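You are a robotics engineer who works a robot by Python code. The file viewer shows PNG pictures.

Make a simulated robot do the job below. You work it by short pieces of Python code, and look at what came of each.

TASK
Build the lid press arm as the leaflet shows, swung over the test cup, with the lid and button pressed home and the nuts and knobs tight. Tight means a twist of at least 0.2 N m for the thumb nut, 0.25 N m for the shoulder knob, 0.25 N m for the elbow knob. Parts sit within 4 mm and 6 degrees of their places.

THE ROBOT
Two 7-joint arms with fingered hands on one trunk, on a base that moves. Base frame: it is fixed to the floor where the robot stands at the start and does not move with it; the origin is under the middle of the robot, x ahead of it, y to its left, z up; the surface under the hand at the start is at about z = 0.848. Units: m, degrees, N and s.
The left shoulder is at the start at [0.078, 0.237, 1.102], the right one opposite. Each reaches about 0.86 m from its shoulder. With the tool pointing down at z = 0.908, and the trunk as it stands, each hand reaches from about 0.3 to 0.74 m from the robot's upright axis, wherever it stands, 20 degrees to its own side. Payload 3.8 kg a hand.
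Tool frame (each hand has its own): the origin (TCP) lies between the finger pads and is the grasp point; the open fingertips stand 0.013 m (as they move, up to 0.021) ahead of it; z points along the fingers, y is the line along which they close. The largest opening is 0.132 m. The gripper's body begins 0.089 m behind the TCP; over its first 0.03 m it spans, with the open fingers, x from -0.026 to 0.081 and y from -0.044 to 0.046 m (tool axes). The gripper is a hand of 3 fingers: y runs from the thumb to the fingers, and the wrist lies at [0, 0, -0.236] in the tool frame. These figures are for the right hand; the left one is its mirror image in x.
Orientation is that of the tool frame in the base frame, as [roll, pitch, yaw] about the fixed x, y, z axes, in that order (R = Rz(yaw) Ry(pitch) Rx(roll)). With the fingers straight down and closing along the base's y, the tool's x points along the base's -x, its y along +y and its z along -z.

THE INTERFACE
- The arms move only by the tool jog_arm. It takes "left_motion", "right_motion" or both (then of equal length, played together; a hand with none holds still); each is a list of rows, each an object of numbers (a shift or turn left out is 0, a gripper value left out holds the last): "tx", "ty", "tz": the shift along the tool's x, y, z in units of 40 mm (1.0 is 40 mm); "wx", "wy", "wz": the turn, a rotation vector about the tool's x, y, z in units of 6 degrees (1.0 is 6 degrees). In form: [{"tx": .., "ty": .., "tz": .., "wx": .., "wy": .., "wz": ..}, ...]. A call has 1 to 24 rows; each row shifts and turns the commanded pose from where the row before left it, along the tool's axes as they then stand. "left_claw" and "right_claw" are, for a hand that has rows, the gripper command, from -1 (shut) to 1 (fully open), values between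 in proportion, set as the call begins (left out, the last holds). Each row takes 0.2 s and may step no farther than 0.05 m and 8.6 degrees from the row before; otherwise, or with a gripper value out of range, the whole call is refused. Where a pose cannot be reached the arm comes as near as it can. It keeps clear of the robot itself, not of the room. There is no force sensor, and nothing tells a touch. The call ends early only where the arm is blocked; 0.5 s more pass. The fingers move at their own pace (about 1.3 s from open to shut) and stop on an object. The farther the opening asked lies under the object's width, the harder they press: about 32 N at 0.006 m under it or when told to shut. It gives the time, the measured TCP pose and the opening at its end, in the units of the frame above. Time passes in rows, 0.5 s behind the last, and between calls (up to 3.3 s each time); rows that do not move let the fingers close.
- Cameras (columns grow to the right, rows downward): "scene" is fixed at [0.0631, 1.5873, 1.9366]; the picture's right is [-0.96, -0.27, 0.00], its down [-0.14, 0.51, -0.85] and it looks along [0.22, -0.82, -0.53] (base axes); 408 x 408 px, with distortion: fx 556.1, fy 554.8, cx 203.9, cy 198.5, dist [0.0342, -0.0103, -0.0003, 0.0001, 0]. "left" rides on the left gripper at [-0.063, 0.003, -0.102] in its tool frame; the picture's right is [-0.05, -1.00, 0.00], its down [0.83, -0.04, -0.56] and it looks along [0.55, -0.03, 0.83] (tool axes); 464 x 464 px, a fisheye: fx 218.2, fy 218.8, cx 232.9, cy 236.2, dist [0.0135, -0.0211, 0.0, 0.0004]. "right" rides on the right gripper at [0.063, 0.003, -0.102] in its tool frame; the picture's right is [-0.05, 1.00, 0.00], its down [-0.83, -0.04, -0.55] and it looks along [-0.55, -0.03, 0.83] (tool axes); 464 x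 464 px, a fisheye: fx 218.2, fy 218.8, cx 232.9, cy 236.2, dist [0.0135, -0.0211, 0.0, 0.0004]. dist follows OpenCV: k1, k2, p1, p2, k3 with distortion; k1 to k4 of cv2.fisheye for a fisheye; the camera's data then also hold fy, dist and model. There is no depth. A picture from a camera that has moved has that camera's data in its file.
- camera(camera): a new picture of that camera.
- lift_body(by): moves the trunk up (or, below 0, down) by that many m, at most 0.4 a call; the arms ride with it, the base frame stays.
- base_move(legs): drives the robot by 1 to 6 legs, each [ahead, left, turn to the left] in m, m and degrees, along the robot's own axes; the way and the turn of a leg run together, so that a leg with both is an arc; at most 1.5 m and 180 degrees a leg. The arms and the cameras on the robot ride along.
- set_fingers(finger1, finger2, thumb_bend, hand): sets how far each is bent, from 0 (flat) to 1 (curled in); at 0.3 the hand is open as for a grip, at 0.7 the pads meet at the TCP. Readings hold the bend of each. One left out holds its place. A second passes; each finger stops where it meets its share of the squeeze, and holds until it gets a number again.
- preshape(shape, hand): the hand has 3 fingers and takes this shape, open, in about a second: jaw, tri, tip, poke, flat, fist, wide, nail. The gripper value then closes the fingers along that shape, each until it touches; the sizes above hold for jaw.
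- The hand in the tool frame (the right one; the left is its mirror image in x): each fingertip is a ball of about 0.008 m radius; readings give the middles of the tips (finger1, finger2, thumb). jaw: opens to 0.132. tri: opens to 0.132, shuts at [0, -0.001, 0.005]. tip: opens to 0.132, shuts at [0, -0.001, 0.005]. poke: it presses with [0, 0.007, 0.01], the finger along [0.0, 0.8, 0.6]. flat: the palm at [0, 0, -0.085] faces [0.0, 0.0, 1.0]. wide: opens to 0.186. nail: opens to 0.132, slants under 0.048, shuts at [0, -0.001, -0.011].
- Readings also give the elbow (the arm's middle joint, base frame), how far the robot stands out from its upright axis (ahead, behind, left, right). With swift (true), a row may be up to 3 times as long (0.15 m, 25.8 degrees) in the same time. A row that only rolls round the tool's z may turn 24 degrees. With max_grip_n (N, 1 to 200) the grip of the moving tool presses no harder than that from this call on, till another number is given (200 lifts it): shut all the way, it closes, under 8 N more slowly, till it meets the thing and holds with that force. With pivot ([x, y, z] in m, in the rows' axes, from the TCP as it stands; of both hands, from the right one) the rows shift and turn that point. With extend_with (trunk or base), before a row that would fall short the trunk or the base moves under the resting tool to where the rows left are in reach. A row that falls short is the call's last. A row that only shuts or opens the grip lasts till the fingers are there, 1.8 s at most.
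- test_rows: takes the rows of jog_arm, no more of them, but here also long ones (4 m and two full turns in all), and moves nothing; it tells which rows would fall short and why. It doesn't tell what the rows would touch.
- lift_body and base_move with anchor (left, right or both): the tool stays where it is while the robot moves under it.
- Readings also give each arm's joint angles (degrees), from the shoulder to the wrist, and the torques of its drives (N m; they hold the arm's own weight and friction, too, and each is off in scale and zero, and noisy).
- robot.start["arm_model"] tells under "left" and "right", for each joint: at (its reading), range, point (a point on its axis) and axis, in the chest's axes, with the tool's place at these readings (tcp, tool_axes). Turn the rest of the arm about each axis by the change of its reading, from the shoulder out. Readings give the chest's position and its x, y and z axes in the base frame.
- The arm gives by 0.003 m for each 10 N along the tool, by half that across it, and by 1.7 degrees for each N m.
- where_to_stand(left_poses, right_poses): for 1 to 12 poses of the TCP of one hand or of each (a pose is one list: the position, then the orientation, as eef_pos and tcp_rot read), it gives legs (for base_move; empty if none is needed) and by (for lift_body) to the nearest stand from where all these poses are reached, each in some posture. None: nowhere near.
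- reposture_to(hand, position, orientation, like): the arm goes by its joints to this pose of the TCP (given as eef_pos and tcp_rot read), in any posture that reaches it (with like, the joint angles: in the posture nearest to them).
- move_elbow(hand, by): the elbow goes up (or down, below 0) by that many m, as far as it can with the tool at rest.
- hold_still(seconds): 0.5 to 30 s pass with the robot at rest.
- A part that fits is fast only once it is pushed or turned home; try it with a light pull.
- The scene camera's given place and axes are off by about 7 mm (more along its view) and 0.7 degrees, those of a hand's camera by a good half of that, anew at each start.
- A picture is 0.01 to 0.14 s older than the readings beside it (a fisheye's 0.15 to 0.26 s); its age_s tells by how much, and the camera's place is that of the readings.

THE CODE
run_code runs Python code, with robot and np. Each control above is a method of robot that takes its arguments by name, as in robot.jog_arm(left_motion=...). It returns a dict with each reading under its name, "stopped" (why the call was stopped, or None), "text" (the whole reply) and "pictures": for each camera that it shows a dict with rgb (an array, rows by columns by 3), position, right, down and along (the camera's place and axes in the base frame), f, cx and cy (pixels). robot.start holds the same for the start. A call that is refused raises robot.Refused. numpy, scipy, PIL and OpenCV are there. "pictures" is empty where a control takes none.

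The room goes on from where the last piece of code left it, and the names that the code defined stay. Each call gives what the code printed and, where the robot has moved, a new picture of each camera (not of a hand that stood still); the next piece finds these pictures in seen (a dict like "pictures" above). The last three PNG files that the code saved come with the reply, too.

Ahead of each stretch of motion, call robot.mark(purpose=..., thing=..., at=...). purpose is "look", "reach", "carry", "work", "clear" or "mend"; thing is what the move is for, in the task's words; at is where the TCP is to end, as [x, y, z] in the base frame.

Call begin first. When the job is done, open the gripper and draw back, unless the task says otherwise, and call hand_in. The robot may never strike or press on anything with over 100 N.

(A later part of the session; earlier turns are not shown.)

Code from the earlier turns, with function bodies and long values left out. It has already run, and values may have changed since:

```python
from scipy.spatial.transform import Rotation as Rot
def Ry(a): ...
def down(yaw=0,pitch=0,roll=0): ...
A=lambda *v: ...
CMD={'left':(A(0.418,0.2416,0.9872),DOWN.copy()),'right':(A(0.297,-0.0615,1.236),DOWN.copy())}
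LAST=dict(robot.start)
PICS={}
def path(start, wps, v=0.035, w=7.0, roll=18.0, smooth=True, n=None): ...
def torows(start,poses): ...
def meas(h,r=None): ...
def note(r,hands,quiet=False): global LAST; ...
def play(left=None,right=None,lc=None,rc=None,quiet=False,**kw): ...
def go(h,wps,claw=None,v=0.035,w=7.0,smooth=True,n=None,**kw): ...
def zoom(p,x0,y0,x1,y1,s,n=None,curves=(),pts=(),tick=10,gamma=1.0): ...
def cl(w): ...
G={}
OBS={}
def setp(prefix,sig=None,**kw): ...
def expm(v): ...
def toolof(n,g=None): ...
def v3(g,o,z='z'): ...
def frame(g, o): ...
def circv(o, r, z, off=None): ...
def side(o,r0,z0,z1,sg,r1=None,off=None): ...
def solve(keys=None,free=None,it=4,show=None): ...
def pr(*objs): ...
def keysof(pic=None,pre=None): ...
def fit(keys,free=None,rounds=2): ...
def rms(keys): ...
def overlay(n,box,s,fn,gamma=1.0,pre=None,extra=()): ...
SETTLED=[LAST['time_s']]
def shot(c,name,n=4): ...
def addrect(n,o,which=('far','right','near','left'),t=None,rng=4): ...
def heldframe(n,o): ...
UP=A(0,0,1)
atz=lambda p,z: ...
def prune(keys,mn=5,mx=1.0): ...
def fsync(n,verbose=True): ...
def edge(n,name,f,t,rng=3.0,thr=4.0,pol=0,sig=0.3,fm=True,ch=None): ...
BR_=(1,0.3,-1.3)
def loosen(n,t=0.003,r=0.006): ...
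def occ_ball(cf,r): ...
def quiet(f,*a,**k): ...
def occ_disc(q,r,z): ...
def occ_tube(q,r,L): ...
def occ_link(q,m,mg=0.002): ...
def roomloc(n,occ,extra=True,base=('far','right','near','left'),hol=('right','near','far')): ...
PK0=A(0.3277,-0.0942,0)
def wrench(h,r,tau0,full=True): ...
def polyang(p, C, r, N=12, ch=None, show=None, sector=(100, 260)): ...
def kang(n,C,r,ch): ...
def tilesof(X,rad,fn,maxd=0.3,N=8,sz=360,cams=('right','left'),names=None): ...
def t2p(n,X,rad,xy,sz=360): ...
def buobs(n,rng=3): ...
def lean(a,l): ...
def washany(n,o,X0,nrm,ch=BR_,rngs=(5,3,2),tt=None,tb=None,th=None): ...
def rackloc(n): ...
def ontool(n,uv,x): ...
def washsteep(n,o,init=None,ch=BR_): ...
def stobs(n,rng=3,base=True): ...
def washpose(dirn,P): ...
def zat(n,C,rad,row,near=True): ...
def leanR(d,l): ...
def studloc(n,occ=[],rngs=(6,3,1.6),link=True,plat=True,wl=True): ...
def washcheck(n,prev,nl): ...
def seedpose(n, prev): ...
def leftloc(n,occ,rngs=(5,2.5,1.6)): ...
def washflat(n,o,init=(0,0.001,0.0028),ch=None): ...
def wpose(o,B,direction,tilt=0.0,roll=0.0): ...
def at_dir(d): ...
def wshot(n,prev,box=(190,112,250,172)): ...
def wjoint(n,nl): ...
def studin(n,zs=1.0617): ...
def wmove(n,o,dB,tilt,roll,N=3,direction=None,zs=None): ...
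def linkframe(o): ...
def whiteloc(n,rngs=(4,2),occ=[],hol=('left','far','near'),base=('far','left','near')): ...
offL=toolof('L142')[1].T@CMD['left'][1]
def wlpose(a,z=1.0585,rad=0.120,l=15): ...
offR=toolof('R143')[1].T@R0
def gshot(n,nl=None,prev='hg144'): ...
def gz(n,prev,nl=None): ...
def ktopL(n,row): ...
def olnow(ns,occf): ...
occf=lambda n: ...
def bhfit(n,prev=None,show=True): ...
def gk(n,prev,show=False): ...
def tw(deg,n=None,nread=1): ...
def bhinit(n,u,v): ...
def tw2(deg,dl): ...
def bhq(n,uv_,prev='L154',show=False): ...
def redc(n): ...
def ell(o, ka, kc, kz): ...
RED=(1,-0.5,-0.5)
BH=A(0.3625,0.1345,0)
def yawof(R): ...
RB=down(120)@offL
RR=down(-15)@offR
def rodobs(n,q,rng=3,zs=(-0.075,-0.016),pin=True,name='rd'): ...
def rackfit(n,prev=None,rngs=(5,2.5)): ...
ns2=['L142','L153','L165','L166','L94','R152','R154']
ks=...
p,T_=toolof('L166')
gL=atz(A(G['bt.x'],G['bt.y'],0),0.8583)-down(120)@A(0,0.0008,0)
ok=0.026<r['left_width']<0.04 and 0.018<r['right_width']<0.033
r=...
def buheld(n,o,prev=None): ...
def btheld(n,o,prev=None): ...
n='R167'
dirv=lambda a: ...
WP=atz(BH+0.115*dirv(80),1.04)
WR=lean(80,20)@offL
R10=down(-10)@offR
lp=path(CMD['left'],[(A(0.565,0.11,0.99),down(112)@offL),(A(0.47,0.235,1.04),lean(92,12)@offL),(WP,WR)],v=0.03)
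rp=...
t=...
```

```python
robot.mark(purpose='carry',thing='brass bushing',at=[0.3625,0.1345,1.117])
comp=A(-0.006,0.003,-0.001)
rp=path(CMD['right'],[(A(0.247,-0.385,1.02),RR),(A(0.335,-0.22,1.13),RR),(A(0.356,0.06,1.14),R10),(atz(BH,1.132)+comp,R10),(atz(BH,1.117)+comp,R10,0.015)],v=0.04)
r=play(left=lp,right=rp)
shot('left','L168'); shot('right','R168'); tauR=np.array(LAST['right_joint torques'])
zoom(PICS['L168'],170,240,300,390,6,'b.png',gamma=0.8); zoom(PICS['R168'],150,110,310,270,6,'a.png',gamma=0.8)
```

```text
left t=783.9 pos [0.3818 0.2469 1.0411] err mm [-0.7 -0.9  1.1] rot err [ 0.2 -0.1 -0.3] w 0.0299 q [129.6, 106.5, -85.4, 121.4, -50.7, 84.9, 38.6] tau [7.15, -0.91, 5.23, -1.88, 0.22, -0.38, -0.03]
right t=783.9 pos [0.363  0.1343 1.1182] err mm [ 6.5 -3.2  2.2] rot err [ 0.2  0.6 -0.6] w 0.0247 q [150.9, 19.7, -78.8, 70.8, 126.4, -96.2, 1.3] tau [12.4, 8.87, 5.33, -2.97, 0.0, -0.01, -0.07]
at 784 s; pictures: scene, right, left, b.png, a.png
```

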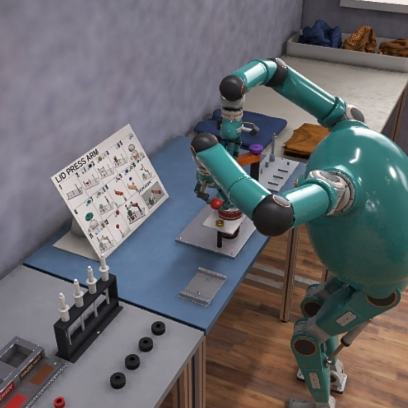

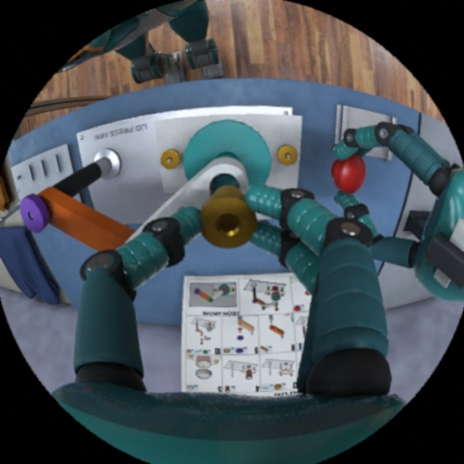

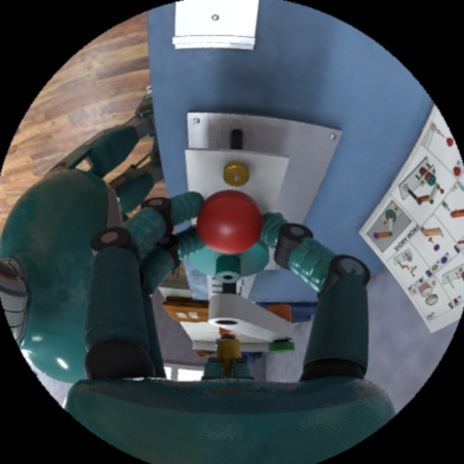

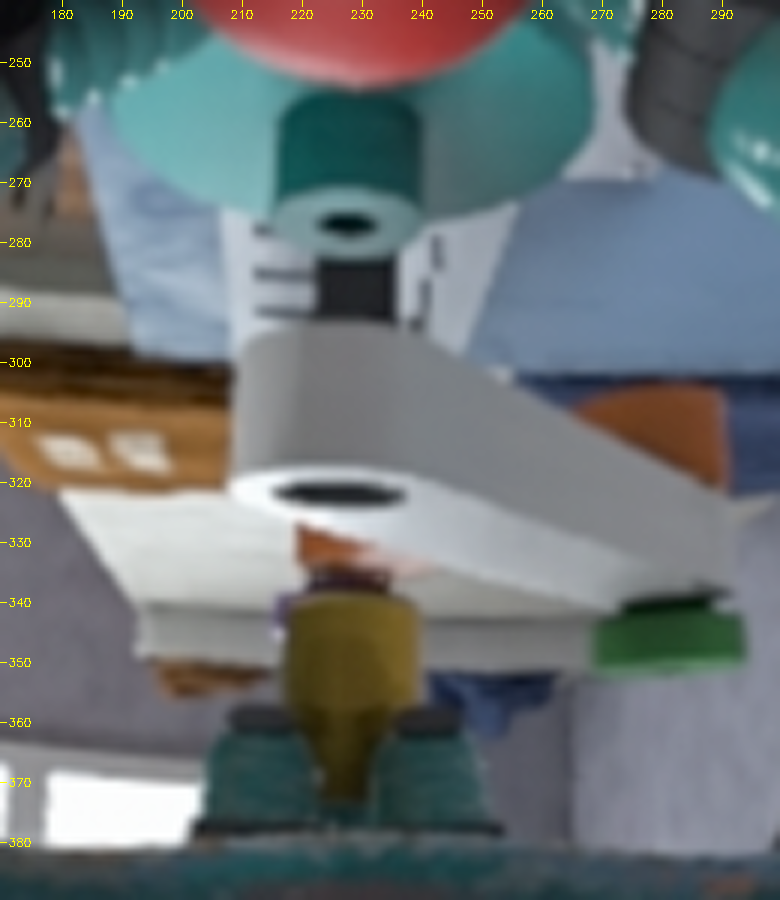

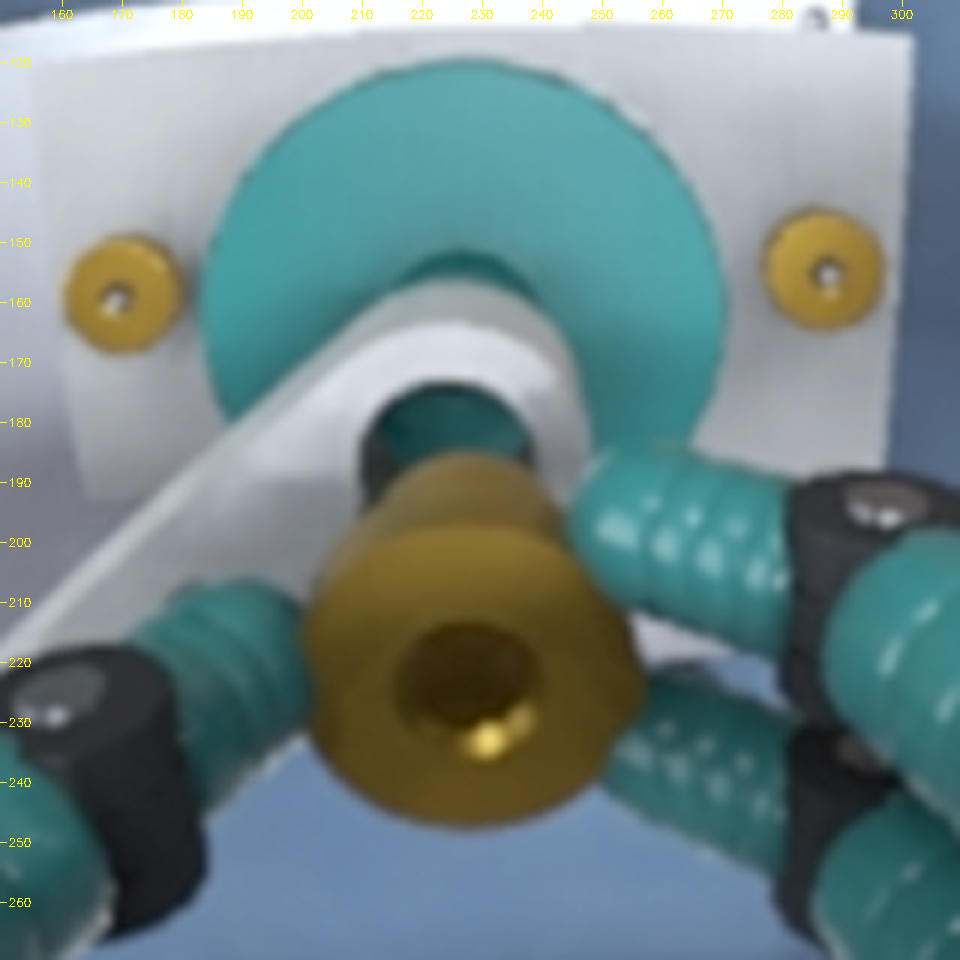

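```python
def loc(n,occ=(),hol=('right','near','left'),base=('near','left','right')):
    oc=list(occ)+[occ_link('wlS','Wh',0.004),occ_link('olS','O'),occ_tube('post@',0.019,0.2),occ_disc('platS',0.05,0.997),occ_disc('cupS',0.049,0.976),occ_ball(lambda:atz(PK0,1.055),0.027)]
    quiet(roomloc,n,oc,extra=False,hol=hol,base=base); rms([k for k in keysof(n) if k[1].startswith(('base','holS','rack'))]); p,T_=toolof(n); h=PICS[n]['cam']
    print(n,'tcp',p.round(4),'true-cmd',((p-CMD[h][0])*1e3).round(1),'rot',np.degrees(Rot.from_matrix(T_@CMD[h][1].T).as_rotvec()).round(2))
Rp=lambda n:toolof(n)[0]
loc('R168',[occ_ball(lambda:Rp('R168'),0.022),occ_ball(lambda:Rp('L168'),0.05)]); loc('L168',[occ_ball(lambda:Rp('L168'),0.022)],hol=('left','near','far'),base=('left','near','far'))
setp('bh',x=(0.362,0.004),y=(0.134,0.004),z=(1.0667,0.001),r=(0.0114,0.0002),ro=(0.0184,0.0001),h=(0.0242,0.0003))
setp('hb0',x=(0.362,0.003),y=(0.1347,0.003),z=(1.0185,0.0005),r=(0.0143,0.0002),ri=(0.0057,0.0004),zd=(0.9963,0.0003),rd=(0.0463,0.0002))
def pressobs(nR,nL,r_,holeR=True):
    if nR:
        n=nR; PICS[n]['occ']=[]
        if holeR: edge(n,'bh_t',circv('bh','bh.r','bh.z'),np.arange(-84,85,12.),rng=r_,fm=False,ch=(1,0,0))
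        edge(n,'bh_eb',circv('bh','bh.ro',lambda g:g['bh.z']-g['bh.h']),np.arange(-75,21,10.),rng=r_,fm=False,ch=(1,-0.3,0))
        edge(n,'hb0_o',circv('hb0','hb0.rd',lambda g:g['hb0.zd']-0.0015),np.arange(-110,101,7.),rng=r_,fm=False,ch=(1,-0.6,0))
    if nL:
        n=nL; PICS[n]['occ']=[]
        if holeR: edge(n,'bh_t',circv('bh','bh.r','bh.z'),np.arange(0,360,15.),rng=r_,fm=False)
        edge(n,'bh_s',side('bh','bh.ro',lambda g:g['bh.z']-0.02,lambda g:g['bh.z']-0.002,1),np.linspace(0,1,8),rng=r_,fm=False)
        edge(n,'hb0_h',circv('hb0','hb0.ri','hb0.z'),np.arange(0,360,20.),rng=r_,fm=False)
        edge(n,'hb0_n',circv('hb0','hb0.r','hb0.z'),np.arange(-70,71,10.),rng=r_,fm=False)
        for sg in (1,-1): edge(n,'hb0_s%d'%sg,side('hb0','hb0.r',1.006,1.016,sg),np.linspace(0,1,6),rng=r_,fm=False)
q=buheld('R168','hb168','hb167')
for r_ in (4,2.5,1.5):
    pressobs('R168','L168',r_); ks=[k for m in ('R168','L168') for k in keysof(m,'bh_')+keysof(m,'hb0_')]; fit(ks,free=['bh.','hb0.'],rounds=2)
for r_ in (3,1.5):
    for sg in (1,-1): edge('L168','hb168_s%d'%sg,side(q,'bu.rs',-0.028,-0.017,sg),np.linspace(0,1,6),rng=r_,ch=BR_,fm=False)
    edge('L168','hb168_b',circv(q,'bu.rs',G['bu.z0']-G['bu.z']),np.arange(-50,51,12.),rng=r_,ch=BR_,fm=False)
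    ks=keysof('R168')+keysof('L168'); fit(ks,free=['bh.','hb0.','hb168.','pR168.','pL168.'],rounds=2)
rms(ks); pr('bh','hb0','hb168','pR168','pL168')
O,M=frame(G,q); tip=O-M[:,2]*0.0307; print('tip',tip.round(4),'tilt',np.degrees(M[:2,2]).round(2),'tip-hole',((tip-v3(G,'bh'))*1e3).round(1),'hole-hub',((v3(G,'bh')-v3(G,'hb0'))*1e3).round(1))
overlay('L168',(185,245,275,375),7,'b.png',gamma=0.8); overlay('R168',(170,110,290,255),6,'a.png',gamma=0.8)
```

```text
R168/base_near 60 0.24; R168/base_right 34 0.29; R168/holS_right 13 0.62; R168/holS_near 48 0.36; R168/holS_left 49 0.18; R168/rack_left 23 0.30
R168 tcp [0.3639 0.1375 1.1199] true-cmd [ 7.4 -0.   3.9] rot [-0.06  0.44 -0.2 ]
L168/base_left 60 0.24; L168/base_near 7 0.31; L168/base_far 35 0.23; L168/holS_left 34 0.40; L168/holS_near 14 0.38; L168/holS_far 12 0.18; L168/rack_far 30 0.13
L168 tcp [0.3828 0.2493 1.0416] true-cmd [0.3 1.6 1.6] rot [-0.08 -0.24 -0.28]
R168/hb168_t 14 0.15; R168/hb168_n 10 0.38; R168/hb168_b 9 0.13
hb168 x=-0.1(0.2) y=1.1(0.1) z=-0.6(0.2) rx=12.9(6.1) ry=17.4(3.9)
R168/base_near 60 0.23; R168/base_right 34 0.23; R168/holS_right 11 0.23; R168/holS_near 48 0.38; R168/holS_left 49 0.23; R168/rack_left 23 0.33; R168/hb168_t 14 0.31; R168/hb168_n 10 0.54; R168/hb168_b 9 0.52; R168/bh_t 15 0.21; R168/bh_eb 10 0.38; R168/hb0_o 31 0.26; L168/base_left 60 0.21; L168/base_near 7 0.43; L168/base_far 34 0.26; L168/holS_left 40 0.44; L168/holS_near 14 0.24; L168/holS_far 12 0.14; L168/rack_far 30 0.16; L168/bh_t 24 0.27; L168/bh_s 8 0.28; L168/hb0_h 18 0.16; L168/hb0_n 15 0.42; L168/hb0_s1 6 0.38; L168/hb0_s-1 5 0.38; L168/hb168_s1 6 0.37; L168/hb168_s-1 6 0.31; L168/hb168_b 9 0.42
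bh x=362.1(0.2) y=135.8(0.2) z=1067.8(0.2) r=11.0(0.1) ro=18.3(0.1) h=24.0(0.3)
hb0 x=361.8(0.1) y=135.4(0.2) z=1017.9(0.2) r=13.9(0.1) ri=5.2(0.2) zd=996.3(0.3) rd=46.1(0.1)
hb168 x=-1.0(0.1) y=1.1(0.1) z=0.9(0.2) rx=15.3(6.5) ry=16.8(4.2)
pR168 tx=1.3(0.2) ty=3.1(0.2) tz=-0.0(0.2) rx=-5.9(0.8) ry=1.9(0.9) rz=2.3(0.9)
pL168 tx=1.5(0.2) ty=3.0(0.2) tz=0.5(0.2) rx=-4.3(1.0) ry=-1.2(0.8) rz=-0.2(0.7)
tip [0.3646 0.1384 1.0872] tilt [2.13 1.18] tip-hole [ 2.5  2.7 19.4] hole-hub [ 0.3  0.4 49.9]
at 784 s; pictures: b.png, a.png
```

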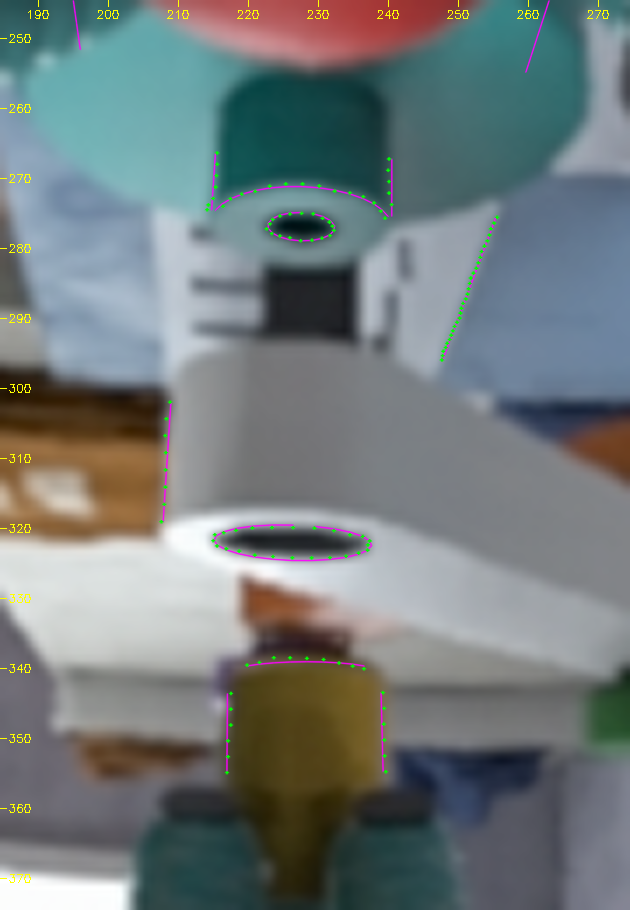

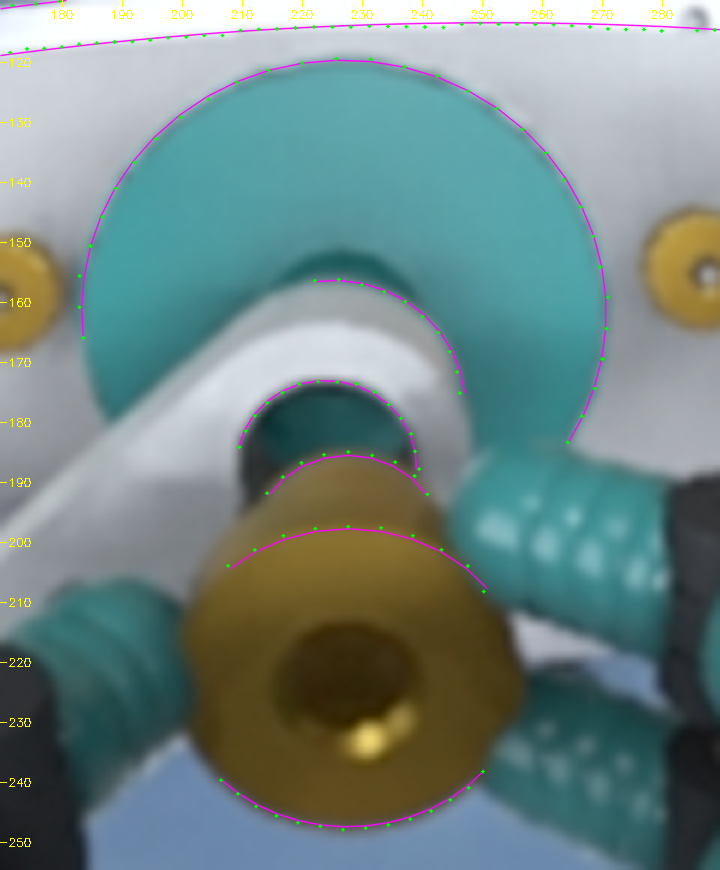

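```python
def place(h,n,q,L,target,gain=1.0):
    # new commanded pose that puts the point L below the part's origin at target with the part upright
    O,M=frame(G,q); p,T_=toolof(n); tip=O-M[:,2]*L; ax=np.cross(M[:,2],UP); dR=expm(ax*gain)
    pn=target+dR@(p-tip); return pn,dR@CMD[h][1]
fsync('R168')
robot.mark(purpose='carry',thing='brass bushing',at=[0.362,0.1355,1.102])
HB=v3(G,'bh').copy()
pn,Rn=place('right','R168',q,0.0307,HB+A(0,0,0.004),0.85)
r=go('right',[(pn,Rn)],v=0.007,w=1.2)
shot('left','L169'); shot('right','R169')
def pair(nR,nL,pR,pL):
    for m,pv in ((nR,pR),(nL,pL)):
        for k in ('tx','ty','tz','rx','ry','rz'): G['p'+m+'.'+k]=G['p'+pv+'.'+k]
    loc(nR,[occ_ball(lambda:Rp(nR),0.022),occ_ball(lambda:Rp(nL),0.05)]); loc(nL,[occ_ball(lambda:Rp(nL),0.022)],hol=('left','near','far'),base=('left','near','far'))
pair('R169','L169','R168','L168')
q=buheld('R169','hb169','hb168')
for r_ in (2.5,1.5):
    pressobs('R169','L169',r_,holeR=False)
    edge('L169','bh_t',circv('bh','bh.r','bh.z'),np.arange(-100,101,15.),rng=r_,fm=False)
    for sg in (1,-1): edge('L169','hb169_s%d'%sg,side(q,'bu.rs',-0.028,-0.017,sg),np.linspace(0,1,6),rng=r_,ch=BR_,fm=False)
    edge('L169','hb169_b',circv(q,'bu.rs',G['bu.z0']-G['bu.z']),np.arange(-50,51,12.),rng=r_,ch=BR_,fm=False)
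    ks=keysof('R169')+keysof('L169'); fit(ks,free=['hb169.','pR169.','pL169.'],rounds=2)
rms(ks); pr('hb169','pR169','pL169')
O,M=frame(G,q); tip=O-M[:,2]*0.0307; print('tip',tip.round(4),'tilt',np.degrees(M[:2,2]).round(2),'tip-hole',((tip-v3(G,'bh'))*1e3).round(1),'true-cmd',((Rp('R169')-CMD['right'][0])*1e3).round(1))
overlay('L169',(185,245,275,375),7,'b.png',gamma=0.8); overlay('R169',(170,110,290,255),6,'a.png',gamma=0.8)
```

```text
sync R168 true-cmd [8.06 0.72 2.74] [-0.22  0.58 -0.24]
right t=785.4 pos [0.3585 0.1332 1.1022] err mm [-2.6 -1.8 -1.2] rot err [ 0.2  0.6 -0.4] w 0.025 q [149.9, 21.6, -79.0, 77.0, 124.5, -92.4, 4.4] tau [12.46, 8.24, 5.67, -3.32, 0.04, -0.03, -0.02]
R169/base_near 60 0.22; R169/base_right 38 0.40; R169/holS_right 7 0.97; R169/holS_near 50 0.37; R169/holS_left 48 0.20; R169/rack_left 24 0.21
R169 tcp [0.3593 0.1331 1.1068] true-cmd [-1.7 -1.9  3.5] rot [ 0.24  0.46 -0.2 ]
L169/base_left 60 0.24; L169/base_near 8 0.26; L169/base_far 35 0.23; L169/holS_left 39 0.38; L169/holS_near 14 0.39; L169/holS_far 12 0.19; L169/rack_far 32 0.13
L169 tcp [0.3828 0.2494 1.0417] true-cmd [0.3 1.7 1.7] rot [-0.09 -0.23 -0.26]
R169/hb169_t 14 0.08; R169/hb169_n 5 0.48; R169/hb169_b 9 0.14
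hb169 x=-0.4(0.2) y=1.1(0.1) z=-0.1(0.3) rx=18.0(6.5) ry=11.6(5.4)
R169/base_near 60 0.22; R169/base_right 38 0.22; R169/holS_right 1 0.86; R169/holS_near 50 0.37; R169/holS_left 47 0.20; R169/rack_left 24 0.29; R169/hb169_t 14 0.17; R169/hb169_n 6 0.77; R169/hb169_b 9 0.33; R169/bh_eb 10 0.20; R169/hb0_o 31 0.36; L169/base_left 60 0.22; L169/base_near 8 0.36; L169/base_far 35 0.34; L169/holS_left 39 0.44; L169/holS_near 14 0.28; L169/holS_far 12 0.15; L169/rack_far 32 0.14; L169/bh_s 8 0.17; L169/hb0_h 18 0.14; L169/hb0_n 14 0.45; L169/hb0_s1 6 0.42; L169/hb0_s-1 5 0.38; L169/bh_t 14 0.21; L169/hb169_s1 6 0.57; L169/hb169_s-1 6 0.18; L169/hb169_b 9 0.22
hb169 x=-1.2(0.2) y=1.1(0.1) z=1.0(0.2) rx=20.7(6.7) ry=17.4(5.3)
pR169 tx=2.4(0.1) ty=2.6(0.1) tz=-0.6(0.2) rx=-7.9(0.5) ry=1.9(0.7) rz=2.1(0.9)
pL169 tx=1.4(0.1) ty=3.0(0.2) tz=0.5(0.1) rx=-4.2(1.0) ry=-1.2(0.6) rz=0.3(0.7)
tip [0.3613 0.1366 1.0722] tilt [0.42 0.58] tip-hole [-0.8  0.9  4.4] true-cmd [-0.9  1.1  0.5]
at 786 s; pictures: scene, right, b.png, a.png
```

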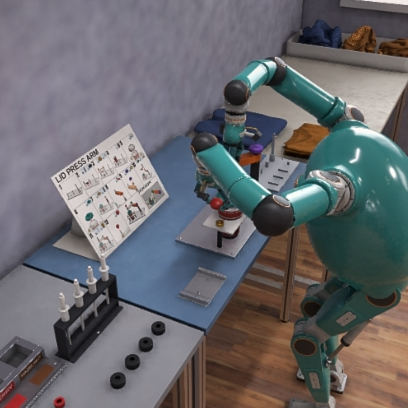

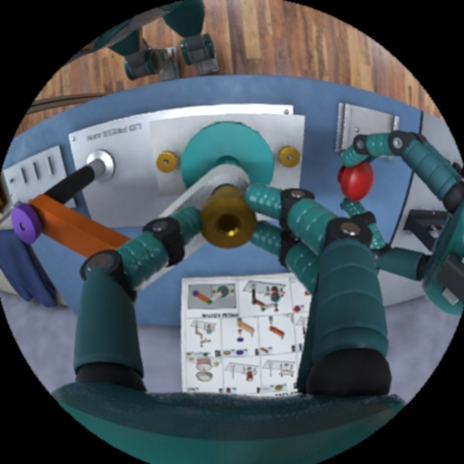

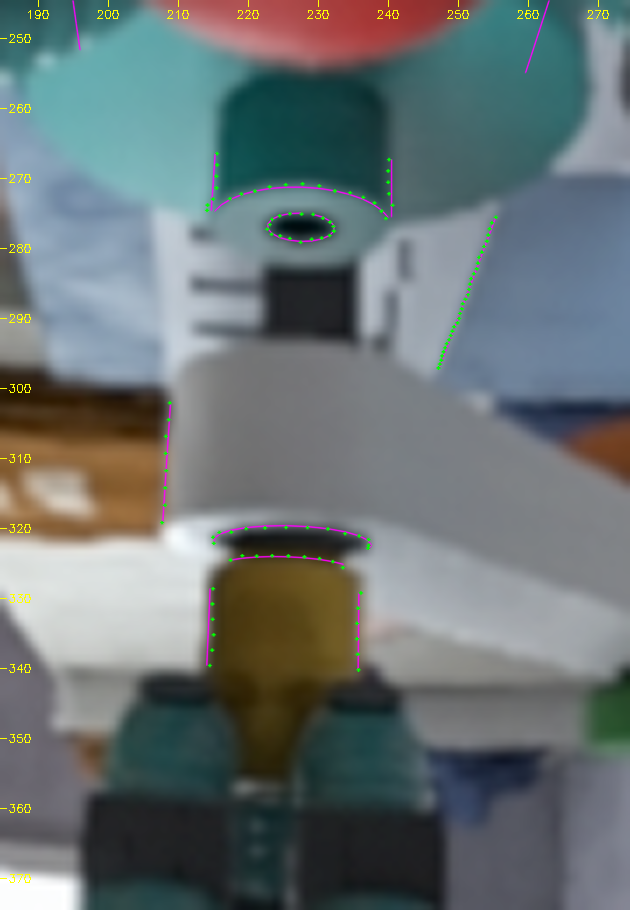

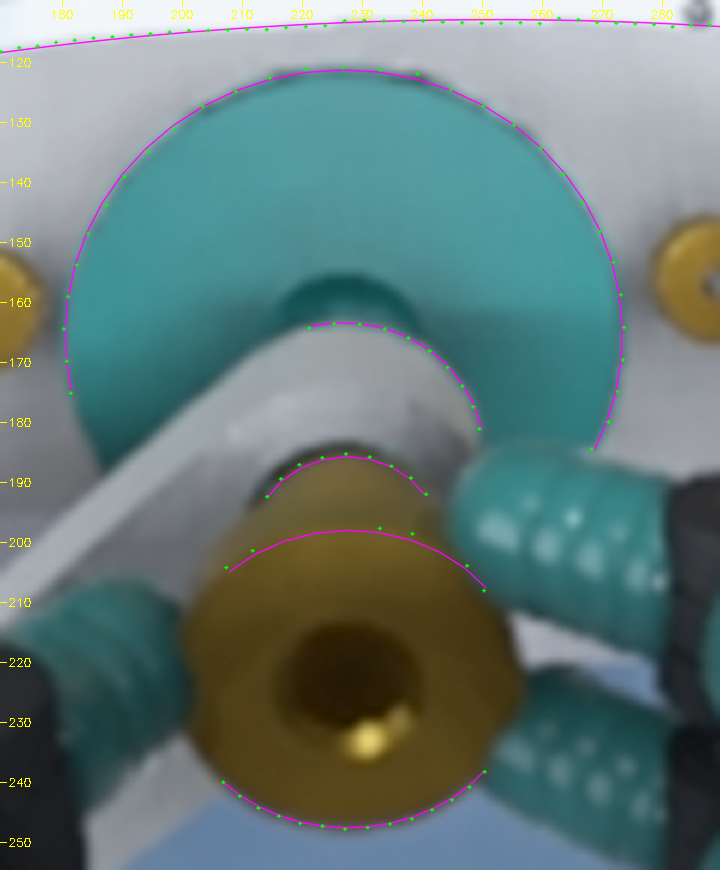

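```python
robot.mark(purpose='carry',thing='brass bushing',at=[0.361,0.135,1.084])
tauR=np.array(LAST['right_joint torques']); p,R=CMD['right']; p1=p+A(0.0008,-0.0009,0)
def stepz(h,p1,R,z,tau,n=None,v=0.005):
    r=go(h,[(atz(p1,z),R)],v=v,n=n,quiet=True); f=wrench(h,r,tau,False)[0]; print('z %.4f'%z,'F',f.round(1),'err',((meas(h)[0]-CMD[h][0])*1e3).round(1),'w',r[h+'_width']); return f
r=play(right=[(p1-A(0,0,0.002),R),(p1-A(0,0,0.006),R),(p1-A(0,0,0.010),R)],quiet=True); f=wrench('right',r,tauR,False)[0]; print(f.round(1),((meas('right')[0]-CMD['right'][0])*1e3).round(1))
if f[2]<2.5: f=stepz('right',p1,R,p[2]-0.0195,tauR)
shot('left','L170'); shot('right','R170'); print(wrench('right',LAST,tauR,False)[0].round(1))
zoom(PICS['L170'],185,245,275,375,7,'b.png',gamma=0.8); zoom(PICS['R170'],170,110,290,255,6,'a.png',gamma=0.8)
```

```text
[ 0.1  0.  -0.2] [-2.1 -1.4  0. ]
z 1.0839 F [-0.  -0.  -0.2] err [-0.9 -2.6  0.5] w 0.025
[ 0.2  0.2 -1. ]
at 788 s; pictures: scene, right, b.png, a.png
```

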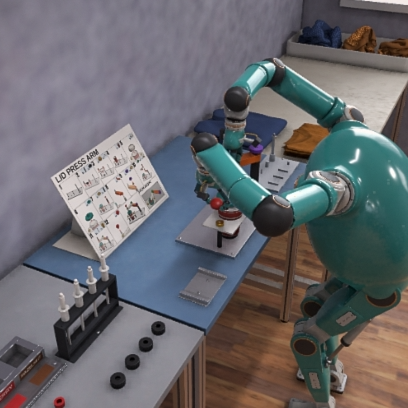

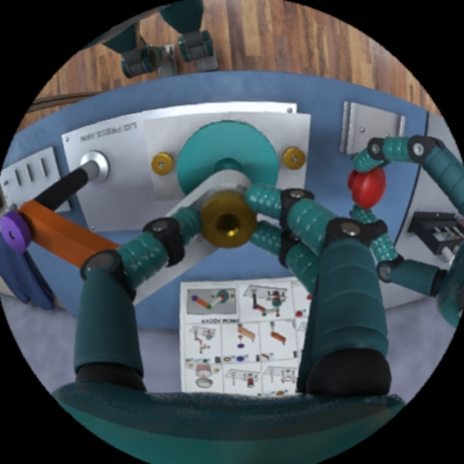

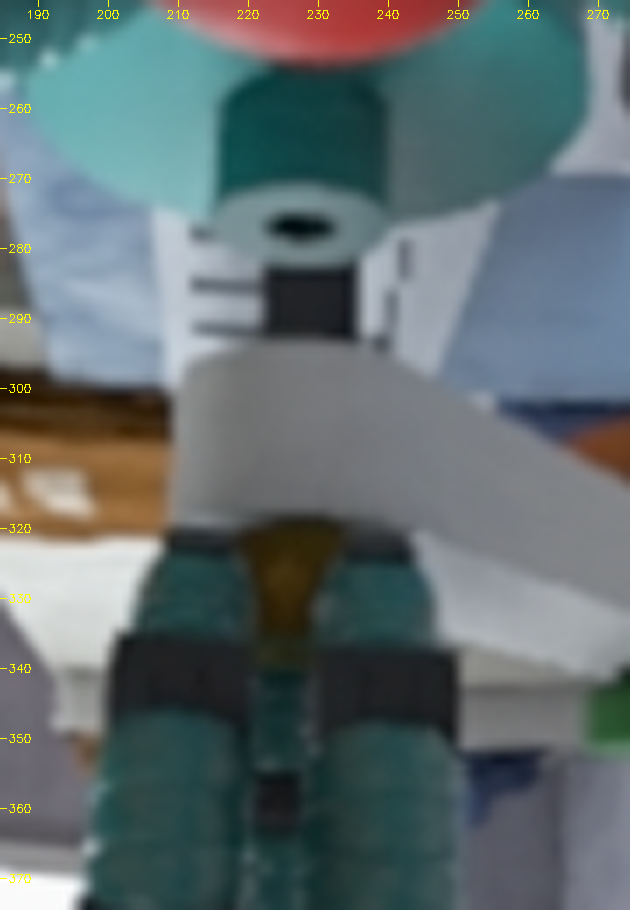

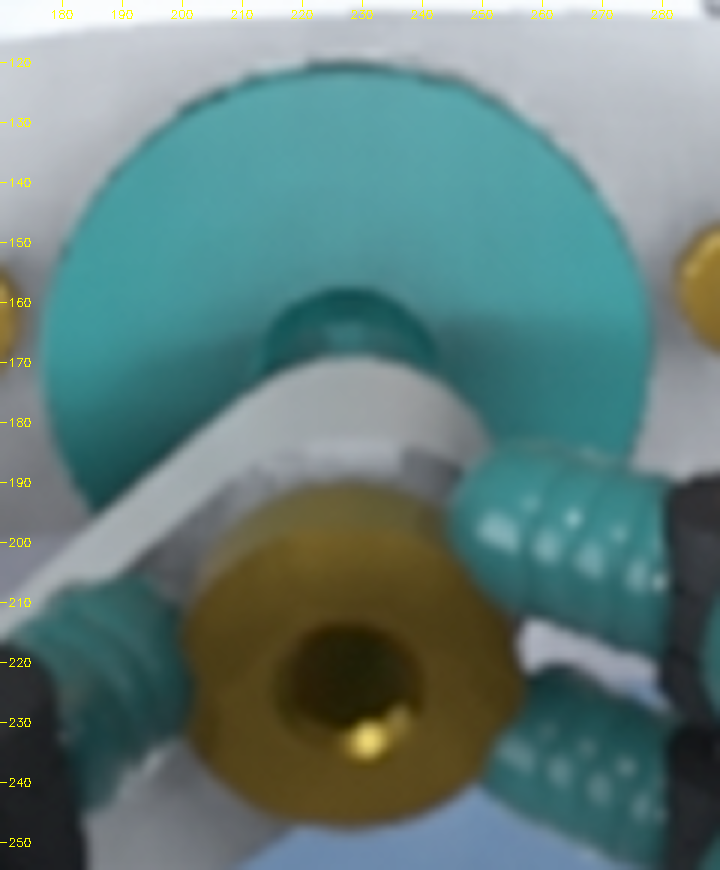

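```python
robot.mark(purpose='clear',thing='brass bushing',at=[0.361,0.135,1.083])
p,R=CMD['right']
r=play(right=[(p-A(0,0,0.001),R)],quiet=True); print(wrench('right',r,tauR,False)[0].round(1))
r=play(right=[CMD['right']]*3,rc=cl(0.042))
shot('left','L171'); shot('right','R171')
zoom(PICS['L171'],185,245,275,375,7,'b.png',gamma=0.8); zoom(PICS['R171'],170,110,290,255,6,'a.png',gamma=0.8)
```

```text
[ 0.1 -0.1  0.2]
right t=790.5 pos [0.3596 0.1301 1.0843] err mm [-2.3 -4.   1.4] rot err [ 0.3  0.2 -0.5] w 0.0415 q [149.3, 22.2, -80.7, 80.1, 123.8, -89.3, 5.3] tau [12.32, 7.73, 5.48, -3.12, 0.02, -0.04, -0.01]
at 791 s; pictures: scene, right, b.png, a.png
```

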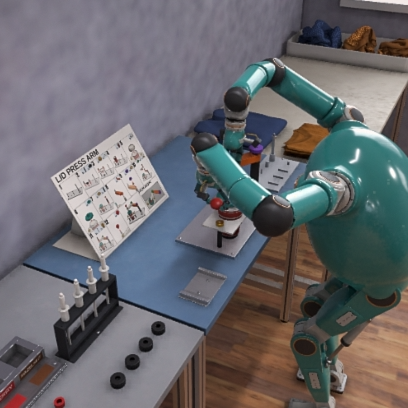

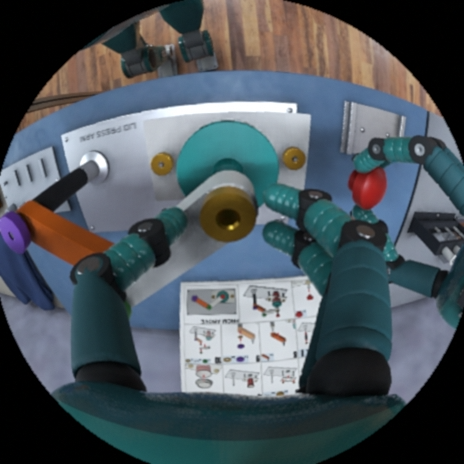

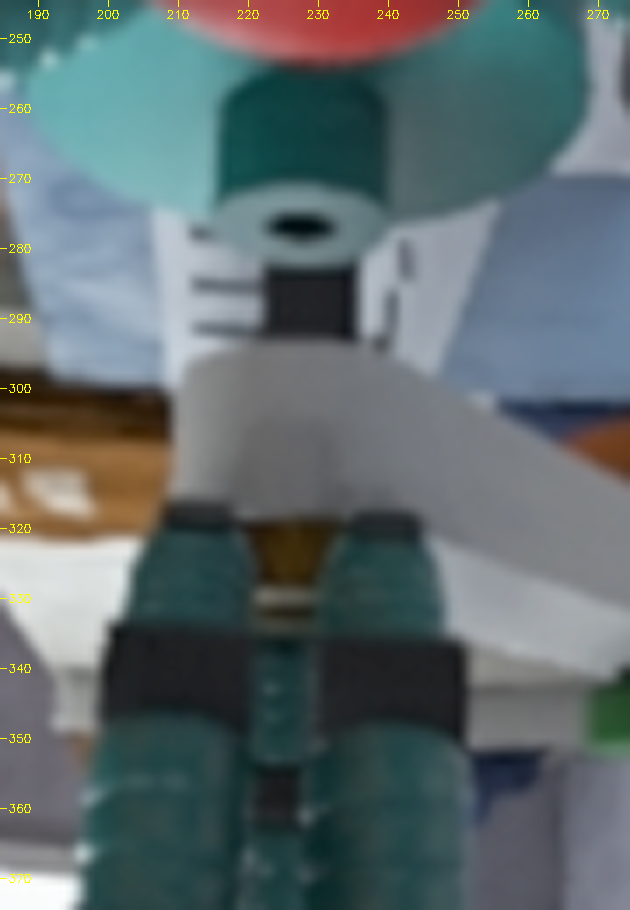

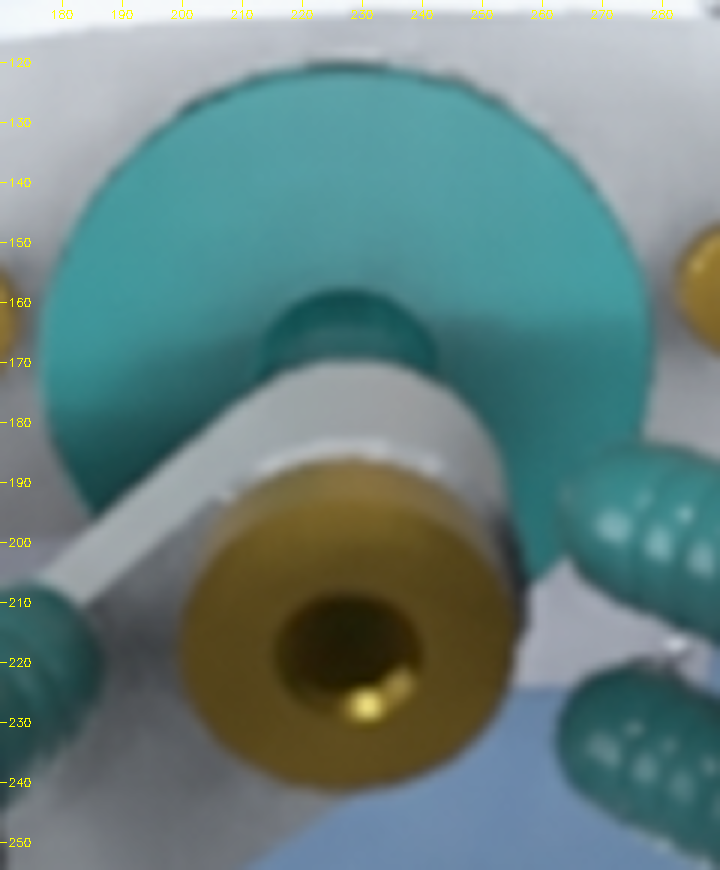

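```python
RD=A(G['rd.x'],G['rd.y'],0)
robot.mark(purpose='reach',thing='steel rod',at=[0.3096,-0.4113,0.995])
p,R=CMD['right']; comp=A(0.006,0.0005,0.002)
rp=path(CMD['right'],[(p+A(0,0,0.035),R,0.02),(A(0.36,0.05,1.135),R10),(A(0.345,-0.2,1.115),R10),(atz(RD,1.04)+A(0.01,0.02,0),R10),(atz(RD,0.997)+comp,R10,0.022)],v=0.042)
print(len(rp)); t=robot.test_rows(right_motion=torows(CMD['right'],rp)); print(t['text'])
if 'every row is in reach' in t['text']:
    r=play(right=rp,rc=cl(0.038))
    shot('right','R172'); shot('left','L172',8)
    zoom(PICS['L172'],185,245,275,375,7,'b.png',gamma=0.8); zoom(PICS['R172'],170,130,290,255,7,'a.png',gamma=0.8)
```

```text
18
every row is in reach
right fingertips at the last pose, as now bent (base frame): [[0.302, -0.382, 0.991], [0.325, -0.386, 0.991], [0.303, -0.442, 0.992]]
right t=795.1 pos [ 0.3078 -0.4125  0.9949] err mm [-7.8 -1.7 -4.1] rot err [ 0.4  0.2 -0.4] w 0.038 q [118.9, 115.4, -81.3, 124.6, 111.3, -94.0, -49.0] tau [4.73, 1.59, 5.76, -1.67, 0.02, -0.14, -0.05]
at 796 s; pictures: scene, right, b.png, a.png
```

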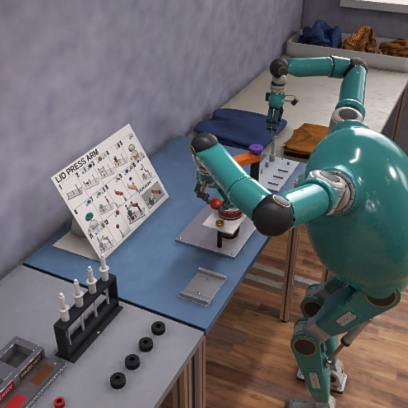

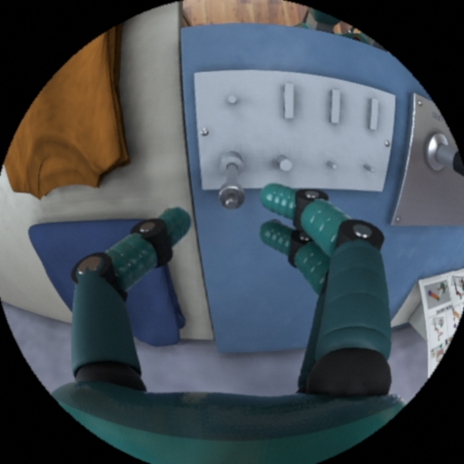

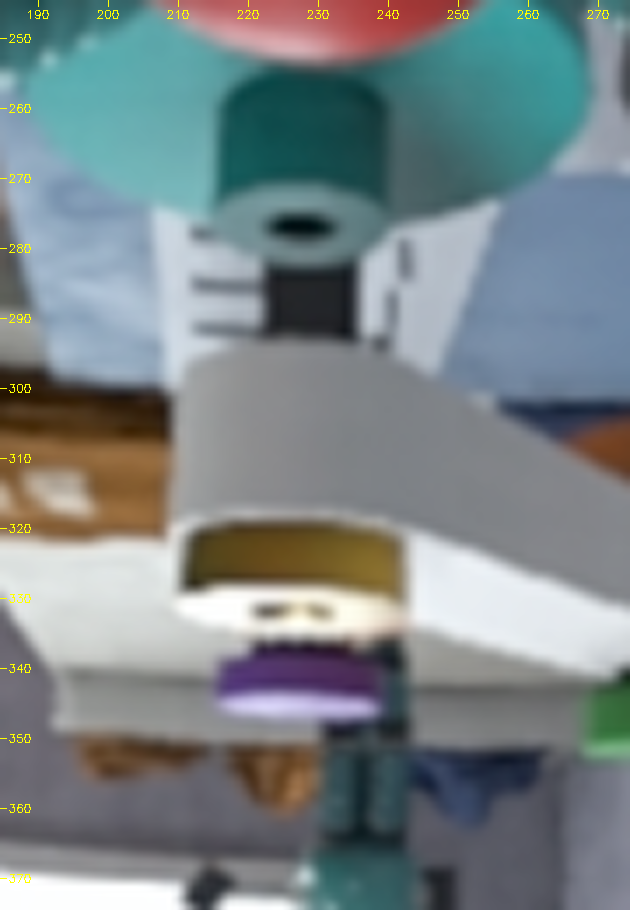

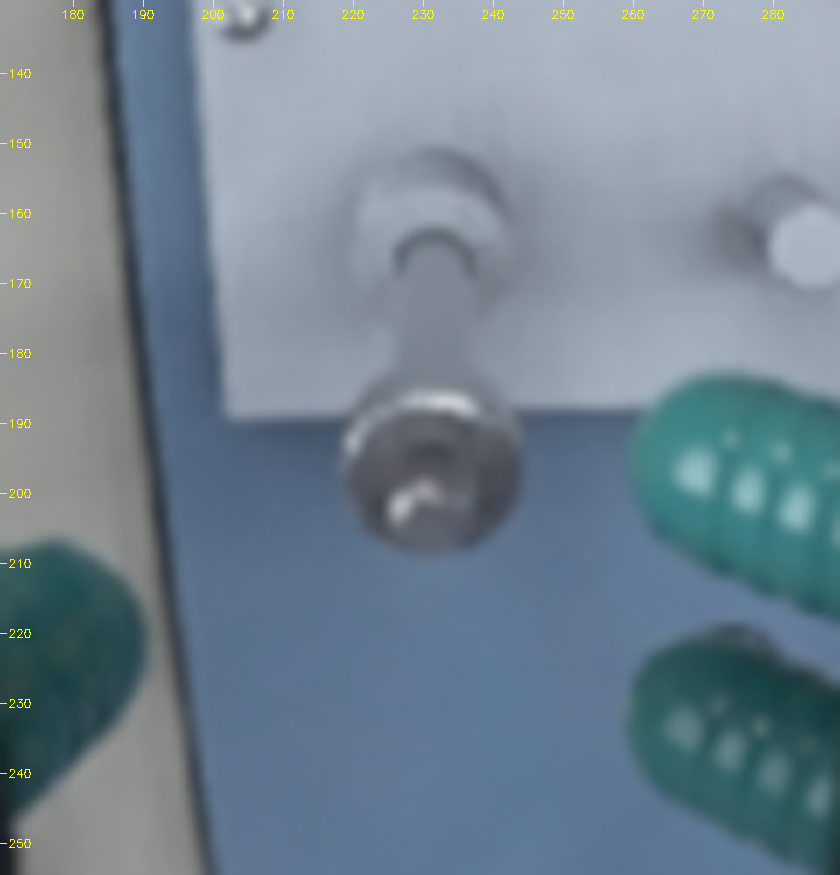

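```python
n='R172'; rackfit(n,'R167'); PICS[n]['occ']=[]
for r_ in (3,1.6):
    edge(n,'rd_ct',circv('rd','Rd.rc',-0.0005),np.r_[np.arange(90,150,10.),np.arange(210,271,10.)],rng=r_,fm=False,thr=3)
    edge(n,'rd_sb',circv('rd','Rd.r',-0.084),np.arange(-70,71,20.),rng=r_,fm=False,thr=2,sig=1.0)
    ks=[k for m in ('R165','R167','R172') for k in keysof(m,'rd_')]; fit(ks,free=['rd.','Rd.r','Rd.hc'],rounds=2)
rms(ks); pr('rd','Rd'); p,T_=toolof(n); print(np.degrees(Rot.from_matrix(T_@down(-10).T).as_rotvec()).round(2))
overlay(n,(200,140,265,225),11,'a.png',gamma=0.8,pre='rd')
# the bushing and the hub as the left camera sees them now
def bushL(n,prev):
    for k in ('tx','ty','tz','rx','ry','rz'): G['p'+n+'.'+k]=G['p'+prev+'.'+k]
    PICS[n]['occ']=[]
    for r_ in (2.5,1.5):
        edge(n,'hb0_h',circv('hb0','hb0.ri','hb0.z'),np.arange(0,360,20.),rng=r_,fm=False)
        edge(n,'hb0_n',circv('hb0','hb0.r','hb0.z'),np.arange(-70,71,10.),rng=r_,fm=False)
        for sg in (1,-1): edge(n,'hb0_s%d'%sg,side('hb0','hb0.r',1.006,1.016,sg),np.linspace(0,1,6),rng=r_,fm=False)
        fit(keysof(n,'hb0_'),free=['p'+n+'.t'],rounds=1)
    setp('bS',x=(G['bh.x'],0.002),y=(G['bh.y'],0.0005),z=(1.077,0.002))
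    for r_ in (2.5,1.5):
        for sg in (1,-1): edge(n,'bS_s%d'%sg,side('bS','bu.r',lambda g:g['bS.z']-0.008,lambda g:g['bS.z']-0.002,sg),np.linspace(0,1,6),rng=r_,fm=False,ch=(0,0,1))
        edge(n,'bS_n',circv('bS','bu.r','bS.z'),np.arange(-60,61,10.),rng=r_,fm=False,ch=(0,1,0))
        edge(n,'bS_b',circv('bS','bu.r',lambda g:g['bS.z']-0.0091),np.arange(-60,61,10.),rng=r_,fm=False,ch=(0,0,1))
        fit(keysof(n,'bS_'),free=['bS.'],rounds=2)
    rms(keysof(n)); pr('bS'); print('bushing-hub',((v3(G,'bS')-v3(G,'hb0'))*1e3).round(1))
bushL('L172','L169'); overlay('L172',(195,250,265,350),9,'b.png',gamma=0.8)
```

```text
R172/rack_far 30 0.20; R172/rack_right 50 0.16; R172/rack_near 50 0.14; R172/rack_left 50 0.14
R172 tcp [ 0.3079 -0.4139  0.9953] true-cmd [-7.7 -3.1 -3.7]
R165/rd_s1 14 0.19; R165/rd_c1 3 0.80; R165/rd_s-1 14 0.24; R165/rd_c-1 5 0.47; R165/rd_cb 8 0.11; R165/rd_ct 9 0.09; R167/rd_s1 14 0.25; R167/rd_c1 3 0.08; R167/rd_s-1 14 0.32; R167/rd_c-1 5 0.24; R167/rd_cb 8 0.13; R167/rd_ct 8 0.17; R172/rd_ct 13 0.53; R172/rd_sb 8 0.43
rd x=310.1(0.2) y=-411.5(0.1) z=956.7(0.1) rx=0.6(2.6) ry=3.7(7.6)
Rd r=4.8(0.0) rc=8.8(0.0) hc=9.7(0.2) rp=4.0(0.2) hp=10.4(0.2)
[0.   0.63 0.08]
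L172/hb0_h 18 0.22; L172/hb0_n 14 0.39; L172/hb0_s1 6 0.53; L172/hb0_s-1 5 0.45; L172/bS_s1 6 0.21; L172/bS_s-1 6 0.18; L172/bS_n 13 0.21; L172/bS_b 13 0.16
bS x=362.5(0.1) y=135.5(0.5) z=1077.0(0.1)
bushing-hub [ 0.7  0.2 59.1]
at 796 s; pictures: a.png, b.png
```

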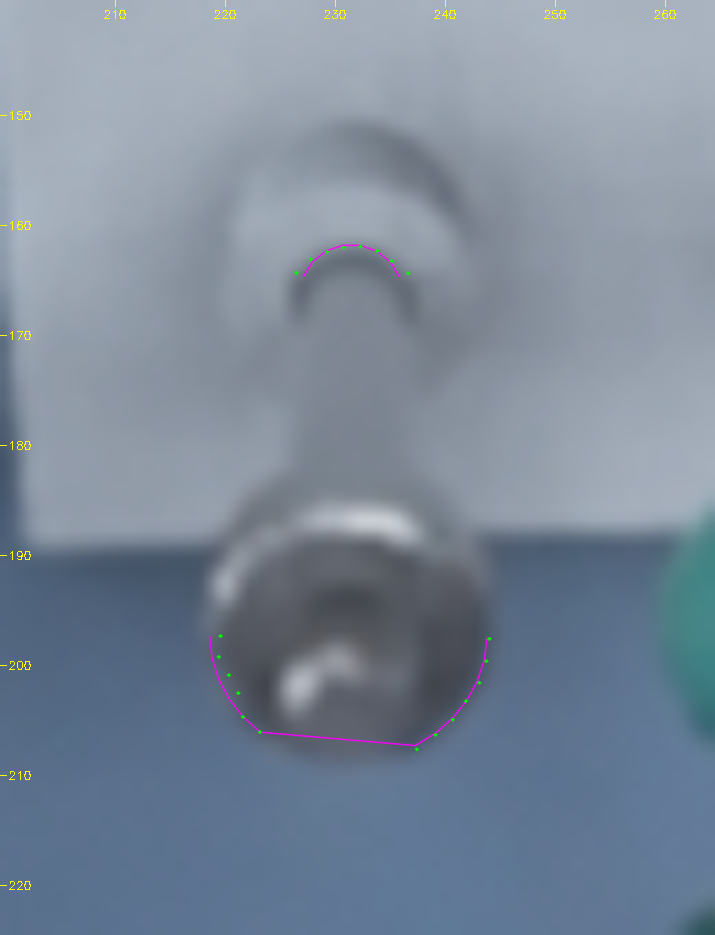

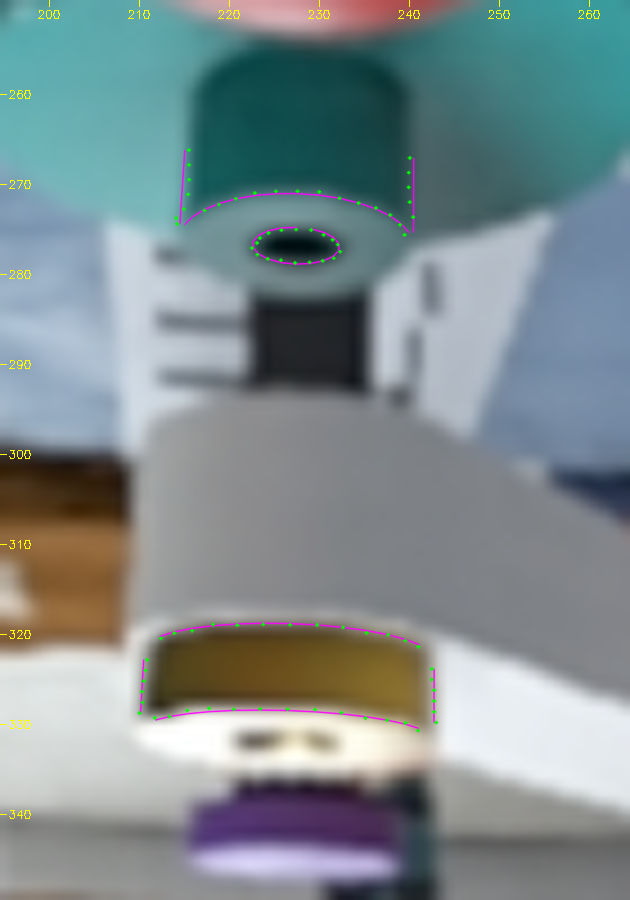

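```python
fsync('R172'); RD=A(G['rd.x'],G['rd.y'],0); Rg=Ry(-0.6)@R10
robot.mark(purpose='reach',thing='steel rod',at=[0.3098,-0.4135,0.9565])
gR=atz(RD,0.9563)-down(-10)@A(0,0.0018,0)
r=go('right',[(atz(gR,0.982),Rg),(gR,Rg)],v=0.012)
shot('right','R173',3); n='R173'; rackfit(n,'R172'); p,T_=toolof(n); d=(T_.T@(v3(G,'rd')-p)*1e3); print('collar top in tool',d.round(1),np.degrees(Rot.from_matrix(T_@down(-10).T).as_rotvec()).round(2))
PICS[n]['occ']=[]; edge(n,'rd_ct',circv('rd','Rd.rc',-0.0005),np.r_[np.arange(90,150,10.),np.arange(210,271,10.)],rng=2,fm=False,thr=3)
for sg in (1,-1): edge(n,'rd_s%d'%sg,side('rd','Rd.r',-0.07,-0.025,sg),np.linspace(0,1,10),rng=2,fm=False,thr=2)
overlay(n,(180,150,280,255),8,'a.png',gamma=0.8,pre='rd')
```

```text
sync R172 true-cmd [-7.67 -3.1  -3.68] [ 0.26  0.18 -0.45]
right t=796.9 pos [ 0.3092 -0.4108  0.9569] err mm [-0.6  2.4  0.6] rot err [ 0.6  0.3 -0.4] w 0.038 q [122.0, 115.7, -91.5, 127.3, 106.7, -87.5, -48.5] tau [4.33, 0.27, 5.69, -1.25, -0.03, -0.02, 0.0]
R173/rack_far 26 0.17; R173/rack_right 50 0.17; R173/rack_near 50 0.15; R173/rack_left 50 0.16
R173 tcp [ 0.3095 -0.4118  0.9567] true-cmd [-0.3  1.4  0.4]
collar top in tool [-0.6  0.4  0.1] [0.05 0.12 0.07]
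at 797 s; pictures: scene, right, a.png
```

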